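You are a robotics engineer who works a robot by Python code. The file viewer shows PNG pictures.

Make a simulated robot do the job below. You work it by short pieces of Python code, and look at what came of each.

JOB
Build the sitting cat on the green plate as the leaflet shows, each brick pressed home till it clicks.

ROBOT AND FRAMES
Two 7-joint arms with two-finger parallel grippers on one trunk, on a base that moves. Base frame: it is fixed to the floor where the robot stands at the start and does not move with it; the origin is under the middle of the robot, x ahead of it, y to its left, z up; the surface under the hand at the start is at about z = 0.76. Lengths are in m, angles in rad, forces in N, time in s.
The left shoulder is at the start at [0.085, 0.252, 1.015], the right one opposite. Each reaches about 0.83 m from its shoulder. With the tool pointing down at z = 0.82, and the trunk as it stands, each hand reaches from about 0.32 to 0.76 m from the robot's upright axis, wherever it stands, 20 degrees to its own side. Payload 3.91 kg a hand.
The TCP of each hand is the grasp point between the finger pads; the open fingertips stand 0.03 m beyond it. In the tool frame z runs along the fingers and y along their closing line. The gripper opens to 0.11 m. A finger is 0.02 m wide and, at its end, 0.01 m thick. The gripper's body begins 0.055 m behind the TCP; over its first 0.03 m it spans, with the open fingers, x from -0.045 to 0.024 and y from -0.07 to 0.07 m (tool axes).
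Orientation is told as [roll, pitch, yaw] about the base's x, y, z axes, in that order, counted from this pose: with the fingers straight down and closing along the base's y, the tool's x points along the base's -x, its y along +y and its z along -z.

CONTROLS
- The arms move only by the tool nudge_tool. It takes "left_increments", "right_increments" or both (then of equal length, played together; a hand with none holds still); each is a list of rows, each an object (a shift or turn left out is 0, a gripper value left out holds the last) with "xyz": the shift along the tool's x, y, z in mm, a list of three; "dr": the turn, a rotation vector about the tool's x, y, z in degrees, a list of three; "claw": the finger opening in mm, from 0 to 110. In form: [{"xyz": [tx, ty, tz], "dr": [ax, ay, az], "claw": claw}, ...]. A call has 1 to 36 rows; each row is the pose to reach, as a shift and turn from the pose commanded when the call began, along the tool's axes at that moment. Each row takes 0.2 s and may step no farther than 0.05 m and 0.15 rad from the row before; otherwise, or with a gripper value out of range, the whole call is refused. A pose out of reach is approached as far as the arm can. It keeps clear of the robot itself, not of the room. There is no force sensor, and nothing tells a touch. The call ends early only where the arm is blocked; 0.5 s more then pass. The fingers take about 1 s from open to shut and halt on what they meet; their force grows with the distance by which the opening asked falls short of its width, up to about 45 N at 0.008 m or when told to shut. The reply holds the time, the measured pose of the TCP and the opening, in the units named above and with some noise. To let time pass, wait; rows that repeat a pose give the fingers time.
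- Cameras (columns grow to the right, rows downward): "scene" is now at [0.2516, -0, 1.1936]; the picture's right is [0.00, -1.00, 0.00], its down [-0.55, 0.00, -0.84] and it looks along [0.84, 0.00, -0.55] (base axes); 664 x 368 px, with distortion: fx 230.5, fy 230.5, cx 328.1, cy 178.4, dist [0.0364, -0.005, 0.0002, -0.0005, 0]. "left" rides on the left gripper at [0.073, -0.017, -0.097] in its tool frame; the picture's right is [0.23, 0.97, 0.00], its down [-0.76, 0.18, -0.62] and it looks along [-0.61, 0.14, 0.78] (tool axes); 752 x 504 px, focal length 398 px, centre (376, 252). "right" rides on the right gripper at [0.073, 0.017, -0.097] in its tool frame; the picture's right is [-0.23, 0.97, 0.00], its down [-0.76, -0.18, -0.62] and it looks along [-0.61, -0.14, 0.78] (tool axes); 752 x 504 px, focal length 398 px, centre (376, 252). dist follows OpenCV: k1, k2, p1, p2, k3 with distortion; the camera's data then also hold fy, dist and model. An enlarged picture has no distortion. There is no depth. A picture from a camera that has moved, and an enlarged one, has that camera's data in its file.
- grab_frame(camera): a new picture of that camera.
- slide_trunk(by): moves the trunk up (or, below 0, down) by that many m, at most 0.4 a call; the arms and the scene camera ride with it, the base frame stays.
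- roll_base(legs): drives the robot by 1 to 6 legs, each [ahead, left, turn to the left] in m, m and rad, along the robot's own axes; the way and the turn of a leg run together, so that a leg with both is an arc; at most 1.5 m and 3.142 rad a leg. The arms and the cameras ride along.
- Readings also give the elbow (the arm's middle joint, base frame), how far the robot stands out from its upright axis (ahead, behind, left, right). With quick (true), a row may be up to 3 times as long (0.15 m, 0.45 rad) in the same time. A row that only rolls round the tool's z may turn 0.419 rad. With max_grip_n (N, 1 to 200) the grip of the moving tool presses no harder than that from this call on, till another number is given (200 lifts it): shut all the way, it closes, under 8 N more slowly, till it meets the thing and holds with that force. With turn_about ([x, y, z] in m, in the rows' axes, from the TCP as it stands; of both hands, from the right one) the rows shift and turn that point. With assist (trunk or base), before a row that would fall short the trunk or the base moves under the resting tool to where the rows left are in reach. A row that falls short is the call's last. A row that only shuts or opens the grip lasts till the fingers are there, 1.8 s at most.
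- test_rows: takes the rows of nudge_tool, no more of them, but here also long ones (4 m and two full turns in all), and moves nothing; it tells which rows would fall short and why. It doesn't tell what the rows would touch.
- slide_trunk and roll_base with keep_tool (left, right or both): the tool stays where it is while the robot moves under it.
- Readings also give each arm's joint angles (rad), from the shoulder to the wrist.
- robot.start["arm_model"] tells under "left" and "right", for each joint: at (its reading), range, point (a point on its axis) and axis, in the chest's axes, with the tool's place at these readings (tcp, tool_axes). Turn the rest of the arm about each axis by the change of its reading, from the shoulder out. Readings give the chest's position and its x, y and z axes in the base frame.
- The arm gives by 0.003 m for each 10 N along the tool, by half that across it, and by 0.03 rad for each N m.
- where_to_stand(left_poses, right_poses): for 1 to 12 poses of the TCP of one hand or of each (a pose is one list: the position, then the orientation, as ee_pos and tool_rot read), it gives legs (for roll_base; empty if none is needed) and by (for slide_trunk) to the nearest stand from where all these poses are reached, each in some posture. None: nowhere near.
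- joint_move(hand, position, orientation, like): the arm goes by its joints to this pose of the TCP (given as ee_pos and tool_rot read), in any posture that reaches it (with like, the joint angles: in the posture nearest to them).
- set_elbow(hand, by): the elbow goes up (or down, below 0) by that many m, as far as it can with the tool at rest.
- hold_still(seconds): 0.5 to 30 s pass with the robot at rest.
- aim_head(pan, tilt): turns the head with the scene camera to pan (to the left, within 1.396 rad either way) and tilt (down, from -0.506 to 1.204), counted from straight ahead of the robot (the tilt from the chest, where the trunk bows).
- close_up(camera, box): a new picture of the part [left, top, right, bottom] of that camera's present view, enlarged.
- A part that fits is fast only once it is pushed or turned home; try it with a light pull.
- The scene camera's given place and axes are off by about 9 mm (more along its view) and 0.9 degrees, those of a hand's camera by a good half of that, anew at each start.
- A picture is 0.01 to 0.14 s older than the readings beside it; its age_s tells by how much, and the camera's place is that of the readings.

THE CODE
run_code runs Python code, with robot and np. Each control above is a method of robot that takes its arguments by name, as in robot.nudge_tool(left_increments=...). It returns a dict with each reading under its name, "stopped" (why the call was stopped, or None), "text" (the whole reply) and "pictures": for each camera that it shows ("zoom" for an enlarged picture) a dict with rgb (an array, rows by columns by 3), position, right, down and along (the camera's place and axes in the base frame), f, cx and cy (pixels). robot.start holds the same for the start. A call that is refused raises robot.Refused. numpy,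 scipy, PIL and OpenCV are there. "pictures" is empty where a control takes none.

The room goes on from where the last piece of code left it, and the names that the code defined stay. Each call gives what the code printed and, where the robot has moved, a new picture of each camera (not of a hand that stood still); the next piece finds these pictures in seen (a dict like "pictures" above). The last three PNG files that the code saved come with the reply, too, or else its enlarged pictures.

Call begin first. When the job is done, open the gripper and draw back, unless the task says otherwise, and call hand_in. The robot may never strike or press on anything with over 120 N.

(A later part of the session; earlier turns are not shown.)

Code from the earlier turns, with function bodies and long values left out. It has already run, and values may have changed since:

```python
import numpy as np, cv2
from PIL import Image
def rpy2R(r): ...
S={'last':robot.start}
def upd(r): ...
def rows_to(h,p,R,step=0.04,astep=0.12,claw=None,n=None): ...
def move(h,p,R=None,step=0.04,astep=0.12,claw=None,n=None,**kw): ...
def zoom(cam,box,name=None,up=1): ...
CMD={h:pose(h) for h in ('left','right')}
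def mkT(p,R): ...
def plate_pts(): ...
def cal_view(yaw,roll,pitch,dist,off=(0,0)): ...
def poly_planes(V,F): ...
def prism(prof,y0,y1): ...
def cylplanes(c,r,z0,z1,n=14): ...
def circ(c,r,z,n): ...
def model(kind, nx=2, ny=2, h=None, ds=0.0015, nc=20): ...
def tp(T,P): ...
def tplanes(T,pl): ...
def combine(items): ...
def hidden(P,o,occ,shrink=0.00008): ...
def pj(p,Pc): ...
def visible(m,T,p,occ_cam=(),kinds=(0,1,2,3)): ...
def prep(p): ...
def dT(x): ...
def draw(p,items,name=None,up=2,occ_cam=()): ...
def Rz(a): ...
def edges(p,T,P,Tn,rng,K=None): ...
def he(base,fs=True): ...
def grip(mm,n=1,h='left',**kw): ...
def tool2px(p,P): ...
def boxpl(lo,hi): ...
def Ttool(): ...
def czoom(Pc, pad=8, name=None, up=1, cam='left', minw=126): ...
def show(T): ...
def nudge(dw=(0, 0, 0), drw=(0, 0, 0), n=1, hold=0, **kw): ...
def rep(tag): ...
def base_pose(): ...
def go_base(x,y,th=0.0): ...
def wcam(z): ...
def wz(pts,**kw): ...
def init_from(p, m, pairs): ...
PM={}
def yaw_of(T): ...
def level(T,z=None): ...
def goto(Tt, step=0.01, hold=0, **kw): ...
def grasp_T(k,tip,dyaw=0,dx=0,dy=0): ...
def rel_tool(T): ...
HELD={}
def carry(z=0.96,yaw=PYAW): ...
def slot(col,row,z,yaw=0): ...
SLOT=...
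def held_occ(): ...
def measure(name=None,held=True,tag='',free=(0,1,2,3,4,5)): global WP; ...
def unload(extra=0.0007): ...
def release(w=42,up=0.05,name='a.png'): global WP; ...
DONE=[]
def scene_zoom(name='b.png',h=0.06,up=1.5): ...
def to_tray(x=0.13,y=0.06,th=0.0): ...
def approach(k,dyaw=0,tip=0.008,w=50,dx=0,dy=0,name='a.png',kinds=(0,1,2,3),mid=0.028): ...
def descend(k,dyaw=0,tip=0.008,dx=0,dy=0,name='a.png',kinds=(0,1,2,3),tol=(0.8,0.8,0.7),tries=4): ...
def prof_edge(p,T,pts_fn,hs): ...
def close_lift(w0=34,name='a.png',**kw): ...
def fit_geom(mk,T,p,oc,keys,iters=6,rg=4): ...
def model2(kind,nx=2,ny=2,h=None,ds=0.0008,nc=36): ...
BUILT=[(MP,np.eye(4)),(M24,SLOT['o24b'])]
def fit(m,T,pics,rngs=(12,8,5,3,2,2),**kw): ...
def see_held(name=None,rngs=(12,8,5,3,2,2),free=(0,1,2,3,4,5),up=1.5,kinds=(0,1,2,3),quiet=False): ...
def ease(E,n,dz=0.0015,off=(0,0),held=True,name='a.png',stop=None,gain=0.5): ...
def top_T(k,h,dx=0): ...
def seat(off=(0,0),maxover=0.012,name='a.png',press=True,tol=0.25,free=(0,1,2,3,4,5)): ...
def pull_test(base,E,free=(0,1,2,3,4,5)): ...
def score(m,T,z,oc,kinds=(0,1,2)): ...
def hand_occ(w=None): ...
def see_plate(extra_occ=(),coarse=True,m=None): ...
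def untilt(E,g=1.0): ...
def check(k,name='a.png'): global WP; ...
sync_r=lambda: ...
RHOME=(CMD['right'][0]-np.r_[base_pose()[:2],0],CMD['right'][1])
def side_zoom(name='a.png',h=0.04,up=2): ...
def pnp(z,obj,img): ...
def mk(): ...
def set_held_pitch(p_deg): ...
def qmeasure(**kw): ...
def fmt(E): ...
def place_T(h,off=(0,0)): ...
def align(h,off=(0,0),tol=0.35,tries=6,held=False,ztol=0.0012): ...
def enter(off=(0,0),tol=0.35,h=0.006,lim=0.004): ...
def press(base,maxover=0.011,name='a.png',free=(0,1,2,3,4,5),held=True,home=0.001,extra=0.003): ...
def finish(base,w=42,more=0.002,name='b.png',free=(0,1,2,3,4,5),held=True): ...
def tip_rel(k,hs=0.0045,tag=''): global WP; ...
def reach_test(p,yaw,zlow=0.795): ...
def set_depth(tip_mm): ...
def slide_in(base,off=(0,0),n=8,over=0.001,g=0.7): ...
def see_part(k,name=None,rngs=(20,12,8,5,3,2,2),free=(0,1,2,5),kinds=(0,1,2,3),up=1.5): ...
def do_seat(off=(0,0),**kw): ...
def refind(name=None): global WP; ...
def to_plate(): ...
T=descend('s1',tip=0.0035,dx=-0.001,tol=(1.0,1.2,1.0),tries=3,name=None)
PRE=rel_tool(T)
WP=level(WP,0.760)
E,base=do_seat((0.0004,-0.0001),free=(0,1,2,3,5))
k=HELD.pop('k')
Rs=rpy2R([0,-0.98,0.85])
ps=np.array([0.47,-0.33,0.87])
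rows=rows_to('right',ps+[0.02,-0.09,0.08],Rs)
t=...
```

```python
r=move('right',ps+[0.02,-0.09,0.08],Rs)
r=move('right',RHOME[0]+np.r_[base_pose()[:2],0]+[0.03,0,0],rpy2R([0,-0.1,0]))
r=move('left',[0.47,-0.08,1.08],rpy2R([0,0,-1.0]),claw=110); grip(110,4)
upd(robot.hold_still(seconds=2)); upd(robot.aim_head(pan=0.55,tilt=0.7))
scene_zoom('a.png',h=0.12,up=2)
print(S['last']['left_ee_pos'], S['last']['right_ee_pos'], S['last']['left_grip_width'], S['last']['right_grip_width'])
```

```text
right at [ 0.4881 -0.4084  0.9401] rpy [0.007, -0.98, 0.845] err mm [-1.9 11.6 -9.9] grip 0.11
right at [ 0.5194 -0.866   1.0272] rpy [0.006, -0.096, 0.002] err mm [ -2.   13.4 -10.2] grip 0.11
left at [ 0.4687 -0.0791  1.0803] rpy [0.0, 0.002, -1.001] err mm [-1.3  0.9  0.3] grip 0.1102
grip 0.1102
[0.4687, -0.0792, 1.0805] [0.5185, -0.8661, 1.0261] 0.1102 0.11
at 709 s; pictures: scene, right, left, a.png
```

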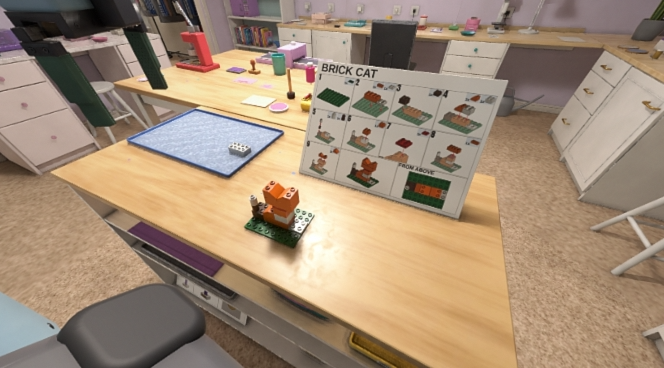

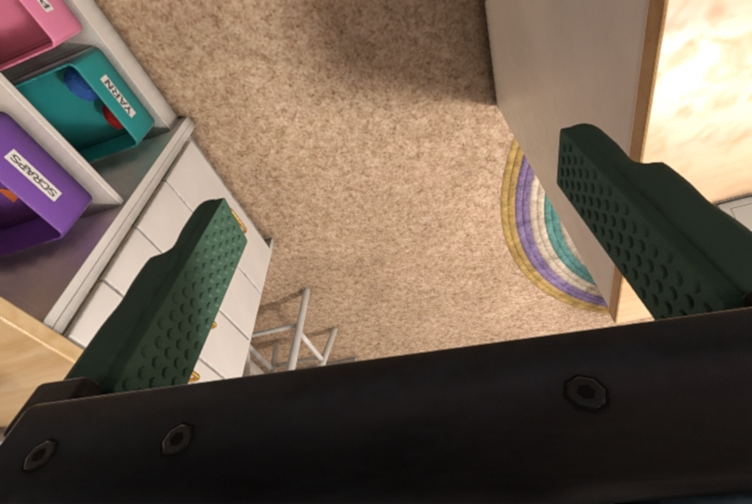

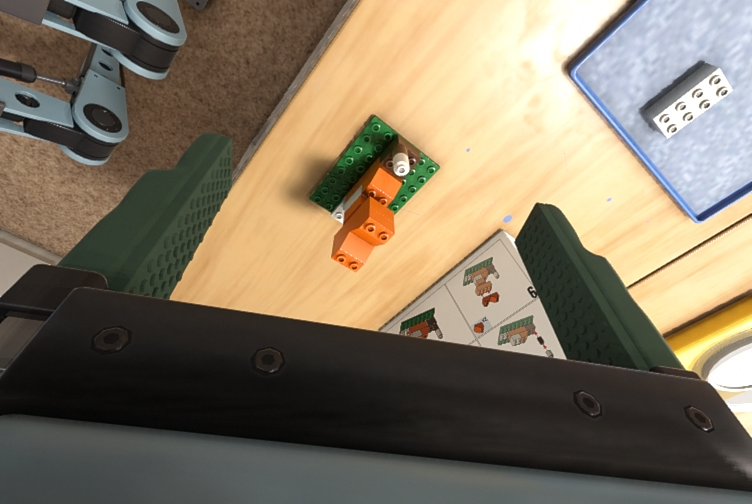

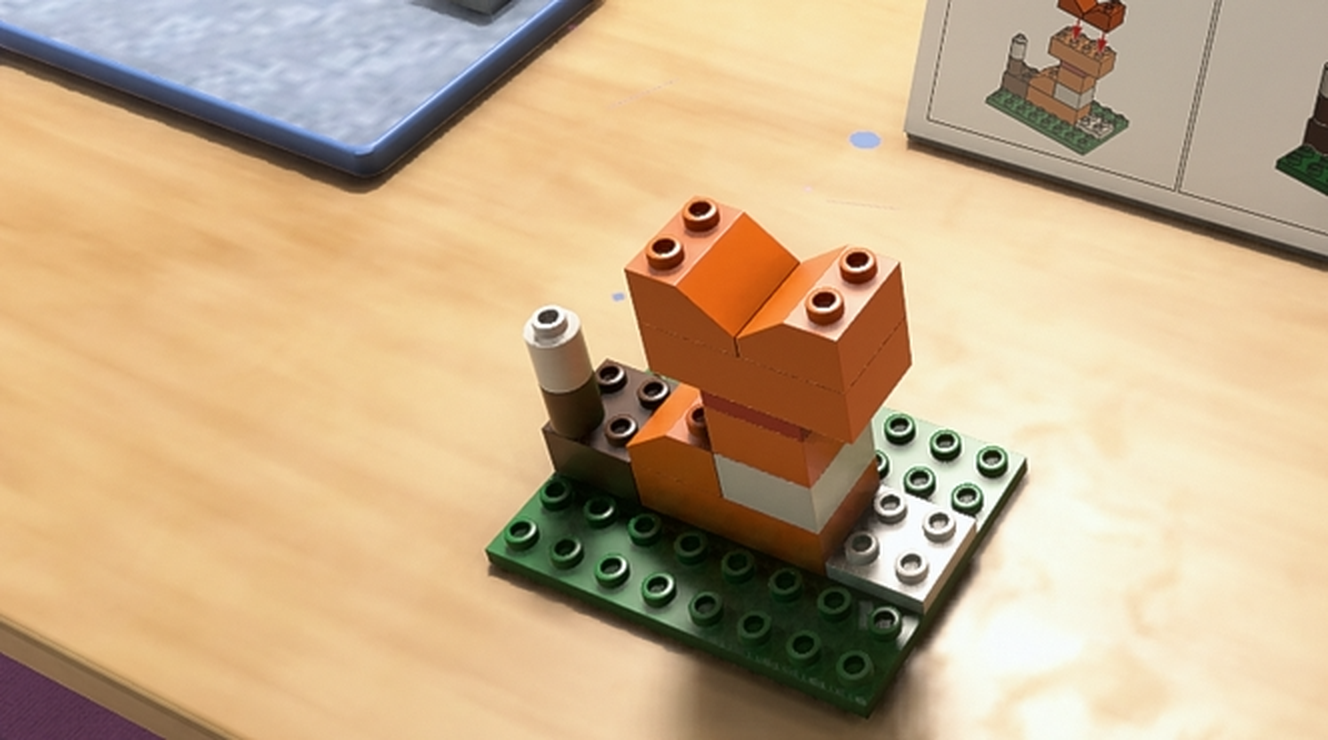

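Request:
hand_in()

```text
Handed in.
```

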